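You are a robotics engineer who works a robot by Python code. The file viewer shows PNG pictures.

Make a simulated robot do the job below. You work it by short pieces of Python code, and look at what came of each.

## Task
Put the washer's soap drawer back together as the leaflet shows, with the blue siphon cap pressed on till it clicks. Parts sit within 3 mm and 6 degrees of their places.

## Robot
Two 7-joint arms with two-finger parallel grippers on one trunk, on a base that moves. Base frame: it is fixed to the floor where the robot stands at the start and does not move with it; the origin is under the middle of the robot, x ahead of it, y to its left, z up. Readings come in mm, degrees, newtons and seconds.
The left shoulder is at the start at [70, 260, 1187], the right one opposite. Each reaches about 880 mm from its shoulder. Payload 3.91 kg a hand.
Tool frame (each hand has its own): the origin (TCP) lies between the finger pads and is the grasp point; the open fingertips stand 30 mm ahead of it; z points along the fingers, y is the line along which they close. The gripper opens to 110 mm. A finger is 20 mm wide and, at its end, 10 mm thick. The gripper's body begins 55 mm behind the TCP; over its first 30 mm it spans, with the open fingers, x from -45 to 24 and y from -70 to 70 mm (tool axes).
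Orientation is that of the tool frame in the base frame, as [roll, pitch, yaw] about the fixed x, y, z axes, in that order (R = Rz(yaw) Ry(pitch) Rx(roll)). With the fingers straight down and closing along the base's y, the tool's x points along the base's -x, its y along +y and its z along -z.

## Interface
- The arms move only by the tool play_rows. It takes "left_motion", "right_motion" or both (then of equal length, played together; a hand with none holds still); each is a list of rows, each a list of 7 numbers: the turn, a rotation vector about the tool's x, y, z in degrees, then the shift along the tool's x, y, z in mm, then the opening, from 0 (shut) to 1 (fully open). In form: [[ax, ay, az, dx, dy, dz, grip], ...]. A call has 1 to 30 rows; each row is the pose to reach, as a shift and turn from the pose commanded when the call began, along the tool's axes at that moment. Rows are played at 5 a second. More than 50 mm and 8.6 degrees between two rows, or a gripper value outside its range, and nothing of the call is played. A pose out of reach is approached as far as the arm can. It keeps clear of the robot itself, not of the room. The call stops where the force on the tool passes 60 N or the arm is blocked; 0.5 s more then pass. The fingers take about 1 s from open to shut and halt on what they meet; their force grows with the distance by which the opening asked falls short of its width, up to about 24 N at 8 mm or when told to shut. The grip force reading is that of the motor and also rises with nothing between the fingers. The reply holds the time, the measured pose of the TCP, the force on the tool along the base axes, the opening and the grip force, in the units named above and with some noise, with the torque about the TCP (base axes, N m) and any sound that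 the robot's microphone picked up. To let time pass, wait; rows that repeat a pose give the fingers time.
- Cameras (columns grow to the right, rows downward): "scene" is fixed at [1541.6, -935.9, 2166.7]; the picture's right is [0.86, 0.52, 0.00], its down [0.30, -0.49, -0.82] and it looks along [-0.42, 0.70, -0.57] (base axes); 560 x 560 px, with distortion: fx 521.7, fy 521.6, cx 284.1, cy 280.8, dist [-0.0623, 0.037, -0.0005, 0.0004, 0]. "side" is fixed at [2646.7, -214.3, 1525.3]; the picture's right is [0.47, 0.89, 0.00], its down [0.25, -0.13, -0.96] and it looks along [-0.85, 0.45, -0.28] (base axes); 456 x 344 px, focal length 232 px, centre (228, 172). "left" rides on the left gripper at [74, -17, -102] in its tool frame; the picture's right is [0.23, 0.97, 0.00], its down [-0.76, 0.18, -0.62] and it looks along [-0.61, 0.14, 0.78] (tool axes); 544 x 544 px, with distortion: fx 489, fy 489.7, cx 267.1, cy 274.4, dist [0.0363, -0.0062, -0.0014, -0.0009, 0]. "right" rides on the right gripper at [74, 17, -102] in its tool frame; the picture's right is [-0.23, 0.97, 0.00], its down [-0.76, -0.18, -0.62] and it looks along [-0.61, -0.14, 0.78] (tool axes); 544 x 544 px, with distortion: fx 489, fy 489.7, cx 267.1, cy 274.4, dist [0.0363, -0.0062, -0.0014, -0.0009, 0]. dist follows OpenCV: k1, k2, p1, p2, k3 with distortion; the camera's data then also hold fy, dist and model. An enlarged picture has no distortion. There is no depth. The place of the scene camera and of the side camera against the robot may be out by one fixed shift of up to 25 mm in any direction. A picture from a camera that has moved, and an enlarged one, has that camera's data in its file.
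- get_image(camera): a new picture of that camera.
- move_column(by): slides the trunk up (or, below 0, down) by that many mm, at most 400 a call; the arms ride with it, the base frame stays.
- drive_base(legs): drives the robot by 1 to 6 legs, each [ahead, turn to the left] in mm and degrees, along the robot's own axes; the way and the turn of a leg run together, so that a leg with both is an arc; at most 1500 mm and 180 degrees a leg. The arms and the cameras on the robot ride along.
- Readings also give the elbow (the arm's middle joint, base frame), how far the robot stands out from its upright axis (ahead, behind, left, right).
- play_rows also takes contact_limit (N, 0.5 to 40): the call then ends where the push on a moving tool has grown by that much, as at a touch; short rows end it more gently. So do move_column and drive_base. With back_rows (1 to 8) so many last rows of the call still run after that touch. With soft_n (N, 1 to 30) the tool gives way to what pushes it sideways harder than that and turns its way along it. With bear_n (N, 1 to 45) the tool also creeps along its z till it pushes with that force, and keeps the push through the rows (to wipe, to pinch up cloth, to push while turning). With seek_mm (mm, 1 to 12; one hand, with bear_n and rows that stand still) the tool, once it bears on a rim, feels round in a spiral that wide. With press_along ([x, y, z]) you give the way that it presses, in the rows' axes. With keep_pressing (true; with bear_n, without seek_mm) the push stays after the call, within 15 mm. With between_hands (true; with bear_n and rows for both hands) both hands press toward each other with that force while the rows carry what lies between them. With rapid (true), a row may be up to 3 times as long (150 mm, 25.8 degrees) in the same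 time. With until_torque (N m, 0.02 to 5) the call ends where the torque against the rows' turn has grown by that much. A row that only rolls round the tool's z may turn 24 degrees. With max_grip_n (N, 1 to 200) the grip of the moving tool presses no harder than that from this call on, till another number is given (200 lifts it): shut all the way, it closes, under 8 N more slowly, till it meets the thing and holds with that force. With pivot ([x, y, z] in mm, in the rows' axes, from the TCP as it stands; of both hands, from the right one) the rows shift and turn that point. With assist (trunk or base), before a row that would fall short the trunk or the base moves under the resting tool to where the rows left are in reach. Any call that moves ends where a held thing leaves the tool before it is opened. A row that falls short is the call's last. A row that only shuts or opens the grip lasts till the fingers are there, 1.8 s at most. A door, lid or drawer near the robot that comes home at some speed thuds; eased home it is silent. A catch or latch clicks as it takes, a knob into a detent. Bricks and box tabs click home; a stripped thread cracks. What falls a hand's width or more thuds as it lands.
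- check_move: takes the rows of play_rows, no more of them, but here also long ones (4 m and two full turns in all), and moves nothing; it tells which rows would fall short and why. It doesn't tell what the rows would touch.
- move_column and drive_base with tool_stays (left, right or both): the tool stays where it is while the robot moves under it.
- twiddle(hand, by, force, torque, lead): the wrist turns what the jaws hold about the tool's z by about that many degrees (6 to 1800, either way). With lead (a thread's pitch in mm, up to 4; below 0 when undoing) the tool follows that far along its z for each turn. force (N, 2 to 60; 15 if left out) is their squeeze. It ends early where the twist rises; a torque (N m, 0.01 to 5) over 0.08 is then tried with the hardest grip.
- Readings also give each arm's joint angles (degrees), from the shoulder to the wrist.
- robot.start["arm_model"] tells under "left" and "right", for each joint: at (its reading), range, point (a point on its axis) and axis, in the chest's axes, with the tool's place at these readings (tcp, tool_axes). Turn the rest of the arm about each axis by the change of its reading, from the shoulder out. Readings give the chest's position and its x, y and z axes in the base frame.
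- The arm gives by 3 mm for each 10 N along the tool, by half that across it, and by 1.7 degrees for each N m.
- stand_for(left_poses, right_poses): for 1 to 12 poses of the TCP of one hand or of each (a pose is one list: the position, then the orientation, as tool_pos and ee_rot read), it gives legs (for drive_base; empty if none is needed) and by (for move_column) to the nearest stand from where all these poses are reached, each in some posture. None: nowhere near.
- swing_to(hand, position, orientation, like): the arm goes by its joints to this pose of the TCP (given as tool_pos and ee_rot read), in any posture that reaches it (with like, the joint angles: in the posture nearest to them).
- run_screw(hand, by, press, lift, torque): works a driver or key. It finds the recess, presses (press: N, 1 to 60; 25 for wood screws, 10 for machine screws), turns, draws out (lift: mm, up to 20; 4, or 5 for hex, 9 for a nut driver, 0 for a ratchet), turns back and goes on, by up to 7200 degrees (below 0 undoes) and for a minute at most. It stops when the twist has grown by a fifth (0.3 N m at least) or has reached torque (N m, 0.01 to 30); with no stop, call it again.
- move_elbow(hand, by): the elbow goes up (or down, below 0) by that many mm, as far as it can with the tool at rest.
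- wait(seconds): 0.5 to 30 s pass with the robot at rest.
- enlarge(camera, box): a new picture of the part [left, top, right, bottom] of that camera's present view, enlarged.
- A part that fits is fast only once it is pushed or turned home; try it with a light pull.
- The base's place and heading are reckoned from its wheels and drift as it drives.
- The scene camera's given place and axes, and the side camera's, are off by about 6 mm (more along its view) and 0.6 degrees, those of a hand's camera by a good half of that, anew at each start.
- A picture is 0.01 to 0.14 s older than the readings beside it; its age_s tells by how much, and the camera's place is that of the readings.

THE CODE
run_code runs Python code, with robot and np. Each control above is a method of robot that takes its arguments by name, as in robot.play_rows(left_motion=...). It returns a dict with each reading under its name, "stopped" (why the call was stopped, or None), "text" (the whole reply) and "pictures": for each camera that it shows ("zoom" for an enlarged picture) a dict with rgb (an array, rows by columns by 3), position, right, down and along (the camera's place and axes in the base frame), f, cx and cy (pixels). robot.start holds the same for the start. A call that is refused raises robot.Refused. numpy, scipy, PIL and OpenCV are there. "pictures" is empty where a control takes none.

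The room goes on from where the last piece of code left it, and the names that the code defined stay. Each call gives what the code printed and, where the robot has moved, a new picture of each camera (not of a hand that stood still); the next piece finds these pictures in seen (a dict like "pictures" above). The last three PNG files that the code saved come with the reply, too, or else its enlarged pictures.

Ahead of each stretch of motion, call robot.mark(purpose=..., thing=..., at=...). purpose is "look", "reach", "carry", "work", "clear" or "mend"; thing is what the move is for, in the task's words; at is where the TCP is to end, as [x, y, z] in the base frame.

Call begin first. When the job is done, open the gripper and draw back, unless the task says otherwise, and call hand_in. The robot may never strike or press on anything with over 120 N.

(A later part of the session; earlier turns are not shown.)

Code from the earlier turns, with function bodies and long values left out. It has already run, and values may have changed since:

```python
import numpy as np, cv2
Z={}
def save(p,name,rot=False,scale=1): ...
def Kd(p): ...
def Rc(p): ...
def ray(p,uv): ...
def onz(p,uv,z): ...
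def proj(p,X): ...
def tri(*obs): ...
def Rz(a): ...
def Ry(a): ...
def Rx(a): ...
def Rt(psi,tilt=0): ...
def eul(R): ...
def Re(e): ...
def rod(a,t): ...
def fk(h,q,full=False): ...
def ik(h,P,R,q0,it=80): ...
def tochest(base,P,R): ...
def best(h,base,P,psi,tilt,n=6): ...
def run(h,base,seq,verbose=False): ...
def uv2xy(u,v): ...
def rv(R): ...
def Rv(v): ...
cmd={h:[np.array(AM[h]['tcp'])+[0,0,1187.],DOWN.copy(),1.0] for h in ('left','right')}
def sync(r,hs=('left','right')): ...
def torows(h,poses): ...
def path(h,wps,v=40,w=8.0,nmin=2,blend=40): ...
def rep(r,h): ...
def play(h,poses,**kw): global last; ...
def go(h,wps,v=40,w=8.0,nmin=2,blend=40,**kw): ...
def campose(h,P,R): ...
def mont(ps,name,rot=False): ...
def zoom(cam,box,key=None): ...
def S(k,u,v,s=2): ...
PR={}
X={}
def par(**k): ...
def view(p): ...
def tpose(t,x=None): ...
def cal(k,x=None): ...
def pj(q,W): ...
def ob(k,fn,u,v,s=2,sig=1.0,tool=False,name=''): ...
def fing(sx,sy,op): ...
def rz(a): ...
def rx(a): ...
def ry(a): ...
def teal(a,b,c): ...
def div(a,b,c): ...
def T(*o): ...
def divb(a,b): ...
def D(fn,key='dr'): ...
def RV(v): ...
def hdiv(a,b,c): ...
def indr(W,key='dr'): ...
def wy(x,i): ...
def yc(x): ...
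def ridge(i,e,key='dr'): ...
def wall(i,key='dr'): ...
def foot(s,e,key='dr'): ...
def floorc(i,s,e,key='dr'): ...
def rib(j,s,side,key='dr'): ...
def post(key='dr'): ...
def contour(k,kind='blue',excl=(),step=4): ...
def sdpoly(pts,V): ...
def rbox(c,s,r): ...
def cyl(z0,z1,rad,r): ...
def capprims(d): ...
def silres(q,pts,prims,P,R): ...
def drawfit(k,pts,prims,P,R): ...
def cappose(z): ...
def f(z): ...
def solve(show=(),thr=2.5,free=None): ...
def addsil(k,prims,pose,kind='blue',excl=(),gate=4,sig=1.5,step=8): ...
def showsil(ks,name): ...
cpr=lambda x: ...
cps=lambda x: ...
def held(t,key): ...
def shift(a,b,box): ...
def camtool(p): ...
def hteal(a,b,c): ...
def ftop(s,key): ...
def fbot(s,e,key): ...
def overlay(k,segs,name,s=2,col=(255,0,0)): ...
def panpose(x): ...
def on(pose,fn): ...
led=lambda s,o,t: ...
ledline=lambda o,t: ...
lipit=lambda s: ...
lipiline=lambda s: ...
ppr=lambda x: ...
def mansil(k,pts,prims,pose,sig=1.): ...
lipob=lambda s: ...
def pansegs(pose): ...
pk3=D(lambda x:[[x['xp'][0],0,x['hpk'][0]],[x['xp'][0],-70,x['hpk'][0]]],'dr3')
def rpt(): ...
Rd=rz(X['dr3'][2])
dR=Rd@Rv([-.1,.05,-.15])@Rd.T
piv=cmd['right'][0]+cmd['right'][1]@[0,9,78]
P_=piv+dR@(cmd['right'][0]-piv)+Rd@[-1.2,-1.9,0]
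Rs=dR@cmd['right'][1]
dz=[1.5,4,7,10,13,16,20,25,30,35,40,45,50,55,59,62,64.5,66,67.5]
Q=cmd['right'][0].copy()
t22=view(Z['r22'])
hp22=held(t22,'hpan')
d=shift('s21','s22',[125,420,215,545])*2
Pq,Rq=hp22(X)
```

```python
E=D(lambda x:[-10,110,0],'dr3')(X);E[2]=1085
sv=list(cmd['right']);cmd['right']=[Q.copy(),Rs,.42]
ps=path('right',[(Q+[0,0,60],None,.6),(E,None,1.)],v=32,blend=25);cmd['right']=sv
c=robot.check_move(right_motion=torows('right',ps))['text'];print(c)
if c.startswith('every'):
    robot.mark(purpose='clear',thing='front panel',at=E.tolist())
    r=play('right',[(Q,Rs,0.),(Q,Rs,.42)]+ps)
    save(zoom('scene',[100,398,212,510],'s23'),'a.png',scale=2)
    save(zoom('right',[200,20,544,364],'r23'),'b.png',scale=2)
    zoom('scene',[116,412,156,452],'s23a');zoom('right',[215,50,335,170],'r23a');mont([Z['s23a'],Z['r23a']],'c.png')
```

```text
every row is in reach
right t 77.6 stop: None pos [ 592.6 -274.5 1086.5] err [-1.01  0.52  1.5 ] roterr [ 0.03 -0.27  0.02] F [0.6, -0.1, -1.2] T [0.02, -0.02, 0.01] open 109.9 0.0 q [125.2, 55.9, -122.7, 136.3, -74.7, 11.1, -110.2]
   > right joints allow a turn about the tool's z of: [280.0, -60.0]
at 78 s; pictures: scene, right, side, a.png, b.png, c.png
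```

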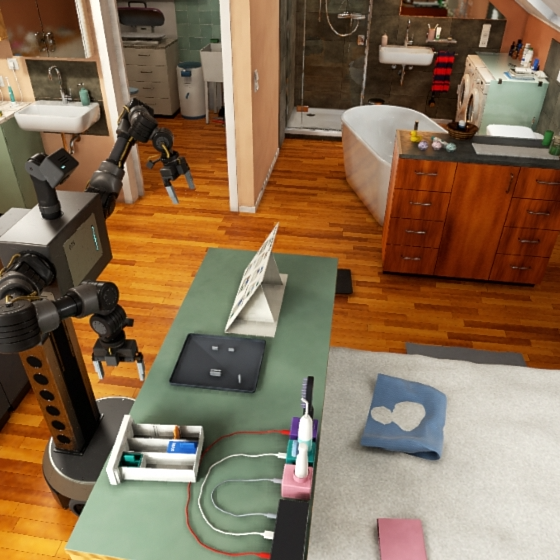

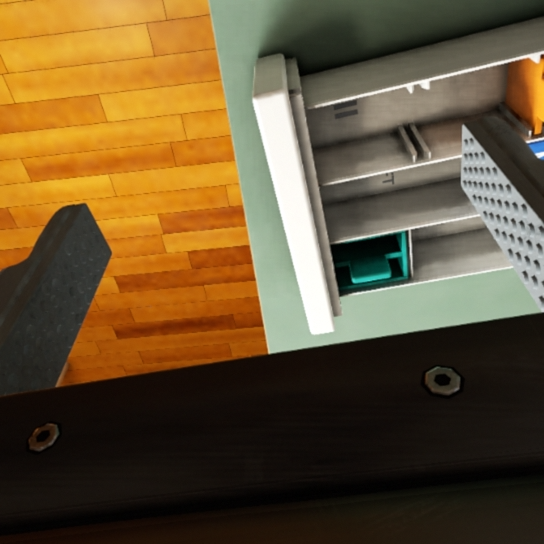

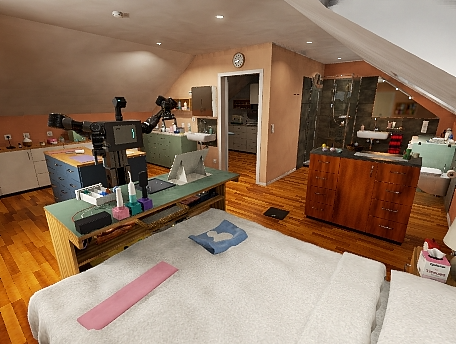

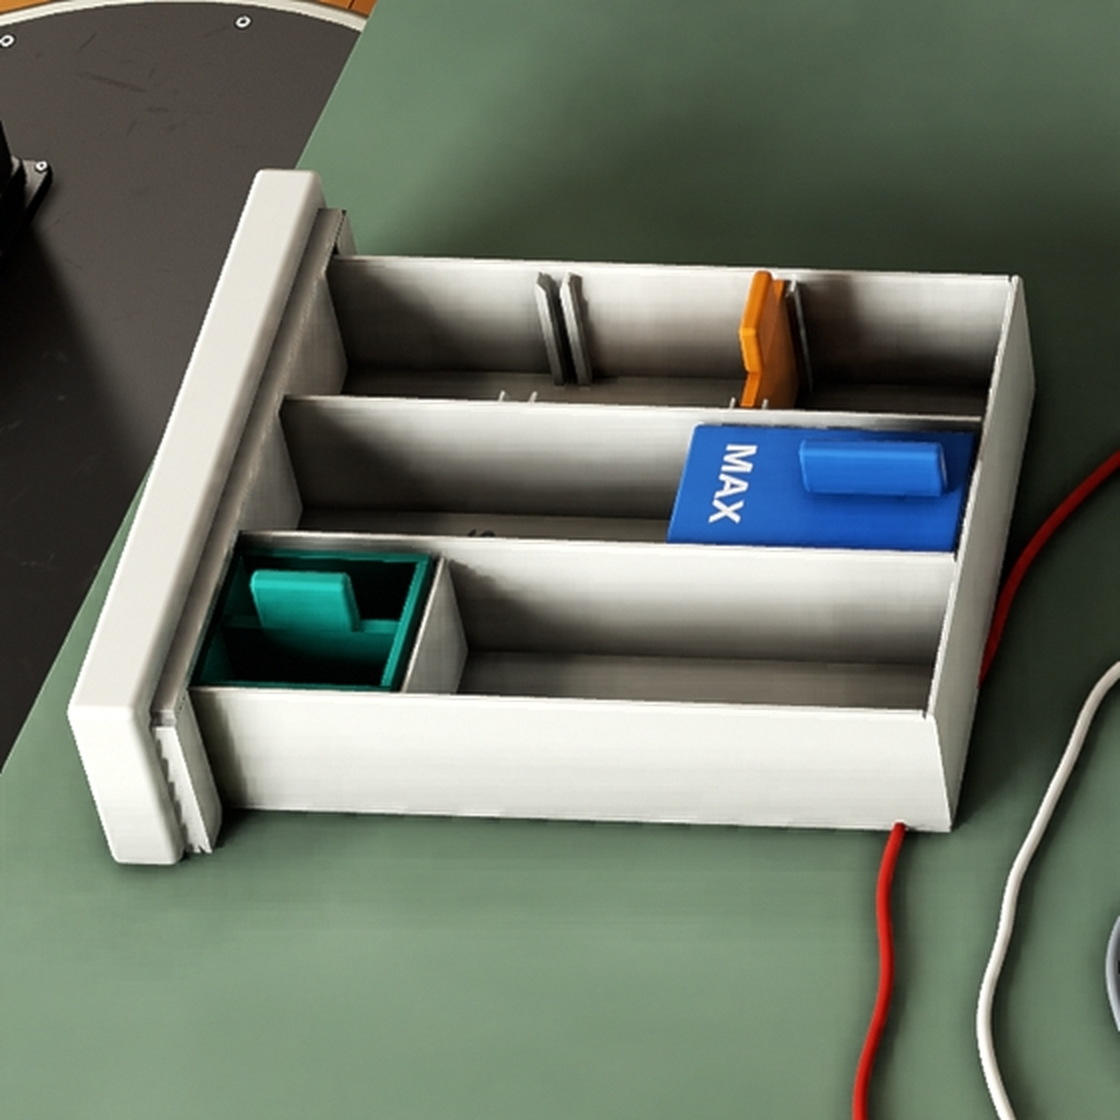

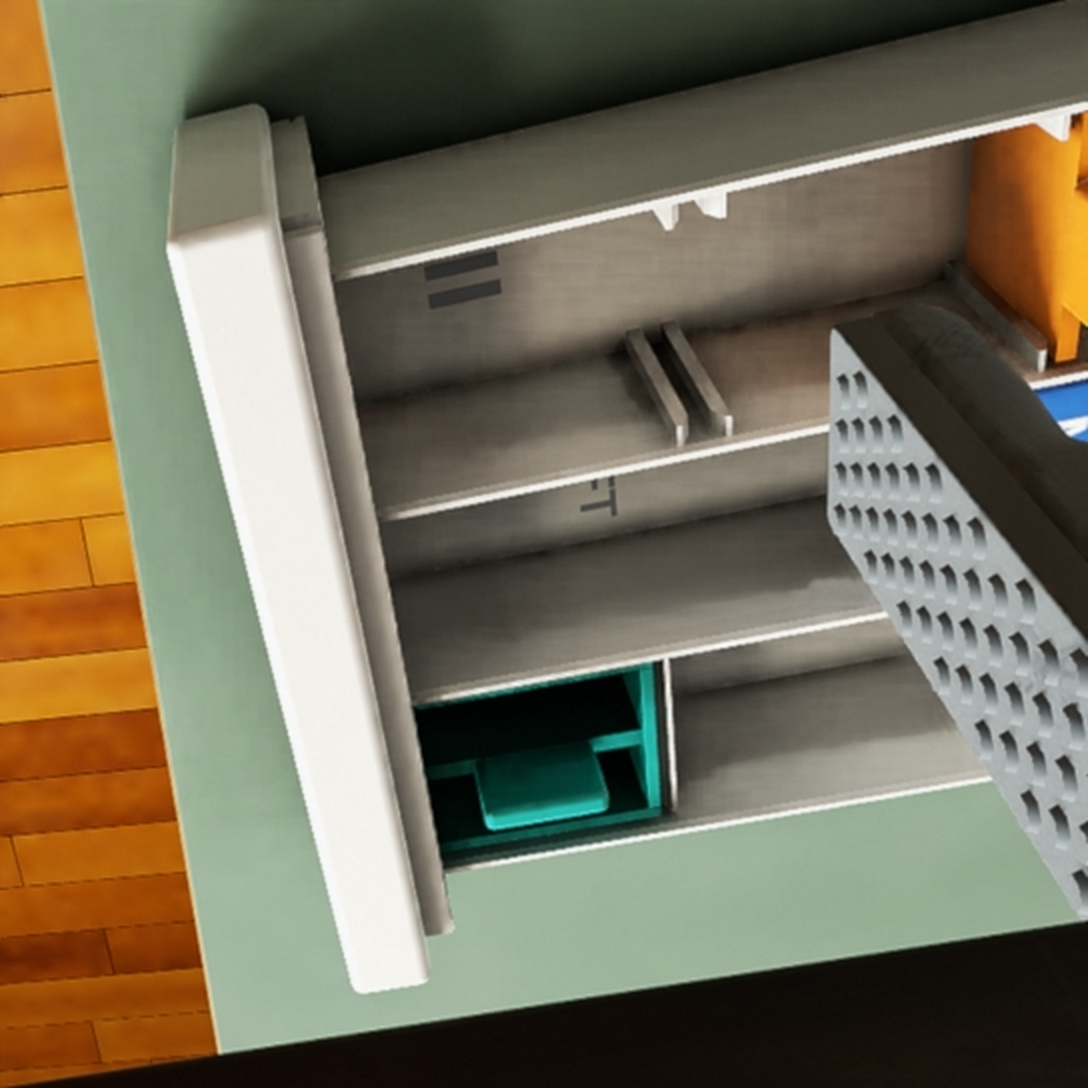

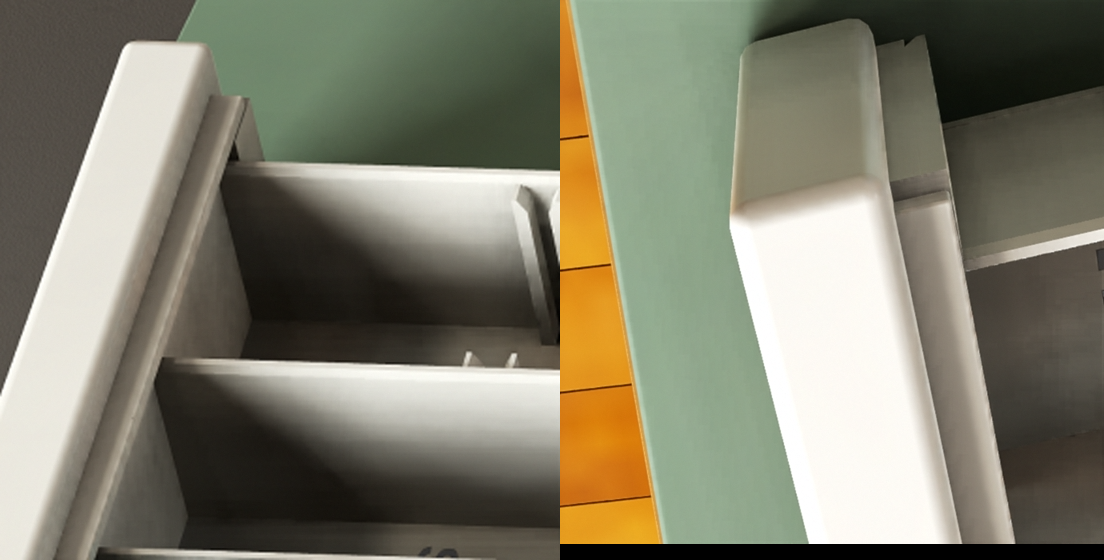

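```python
par(dr4=(X['dr3'],[1,1,.3]));t23=view(Z['r23']);PR[f'vp{t23}'][1][:]=1.
for i,e,u,v in [(1.5,1,1010,276),(.5,1,982,415),(-.5,1,955,552),(-1.5,1,925,710)]: ob('s23',ridge(i,e,'dr4'),u,v)
for i,u,v in [(1.5,335,254),(.5,288,395),(-.5,243,531),(-1.5,193,686)]: ob('s23',wall(i,'dr4'),u,v)
ob('s23',foot(-1,1,'dr4'),951,832)
for s_,sd,u,v in [(-1,1,668,229),(1,1,723,217),(-1,-1,682,426),(1,-1,729,416)]: ob('r23',rib(0,s_,sd,'dr4'),u,v)
for i,u,v in [(.5,385,517),(.5,825,429),(-.5,420,702),(-.5,880,615),(-1.5,450,869),(-1.5,985,775)]: ob('r23',wall(i,'dr4'),u,v)
solve(['dr','dr4'],free=['dr4',f'vp{t23}',f'vr{t23}'])
W=lambda pts:D(lambda x:pts,'dr4')(X)
zf=X['zf'][0];y=yc(X);xs=X['slot'][1];xp=X['post'][0]
def rect(cx,cy,l,w,z): return W([[cx+a*l/2,cy+b*w/2,z] for a,b in[(1,1),(1,-1),(-1,-1),(-1,1),(1,1)]])
zcap=923.8-X['hcap'][2]-X['zt'][0];print('cap tube end over floor',zcap-45.6-zf)
segs=[rect(xs,y,3.6,47.6,zf+47.9),rect(29.8,-y,57.6,47.3,zf+45.8),rect(xp-25,0,85.4,43,zcap)]
segs+=pansegs(lambda x:(W([-4.7,0,0]),rz(x['dr4'][2]+90)))
overlay('s23',segs,'a.png');overlay('r23',segs,'b.png')
```

```text
rms 0.63 [('r2d(274,94)', [1.3, 2.6]), ('sp17(120,636)', [-0.6, -3.0]), ('r2p(466,257)', [-1.0, 3.7]), ('s22(379.65272521972656,880.6195068359375)', [-2.6, 0.6])]
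sil [('st', 0.29), ('r2', 0.17), ('r4b', 0.28), ('r8', 0.17), ('s8', 0.32), ('r10', 0.47), ('s10', 0.15), ('sp17', 0.32), ('r2p', 0.84), ('r3b', 0.3), ('r18', 0.45), ('r18z', 0.45), ('r20', 0.32), ('s20', 0.57), ('s22', 0.25)]
dr [ 654.78 -366.83   28.3 ] +- None
dr4 [ 654.34 -366.83   28.3 ] +- [0.27 0.31 0.1 ]
cap tube end over floor 0.5949928212632427
at 78 s; pictures: a.png, b.png
```

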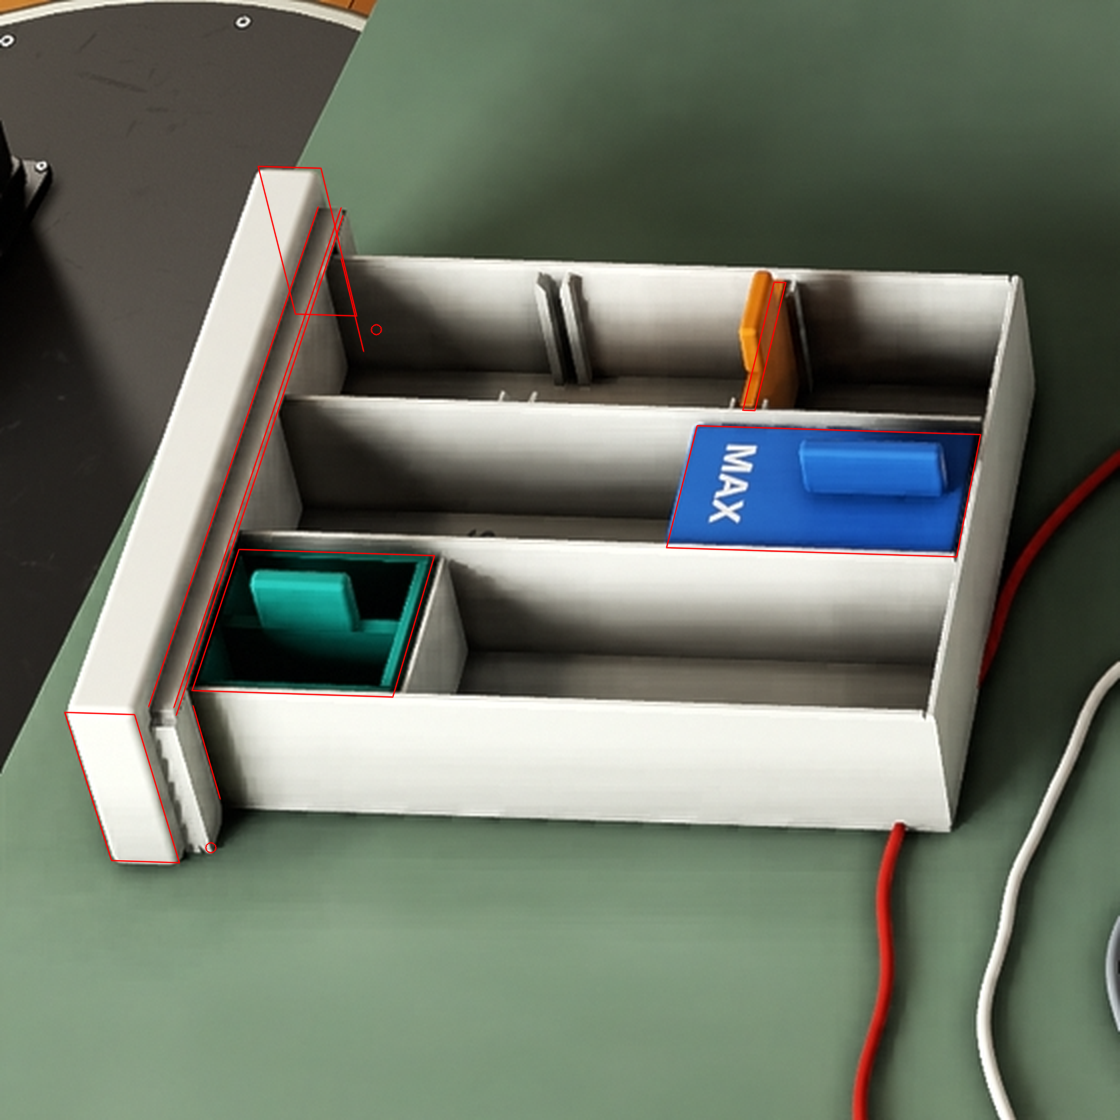

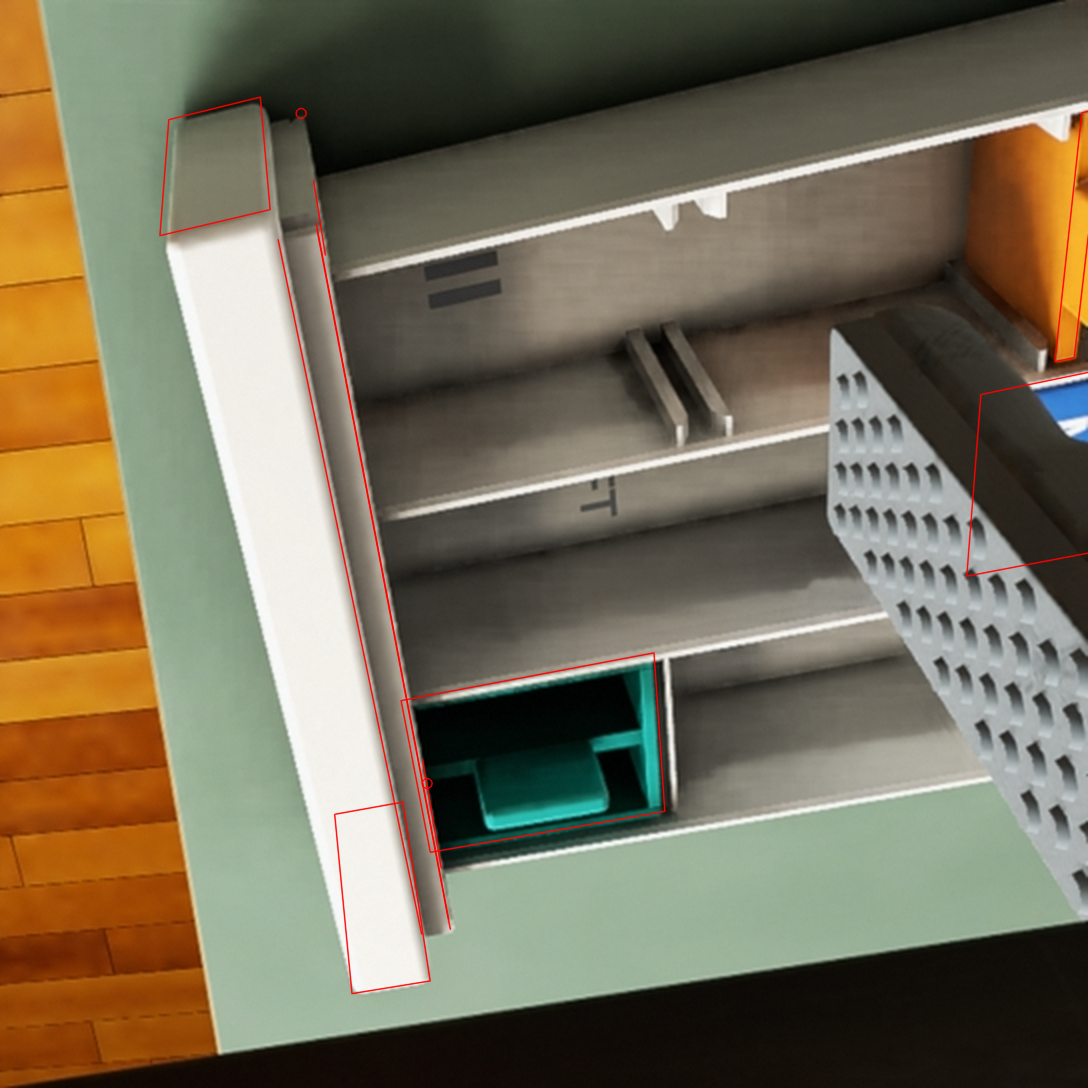

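Request:
hand_in()

```text
Handed in.
```

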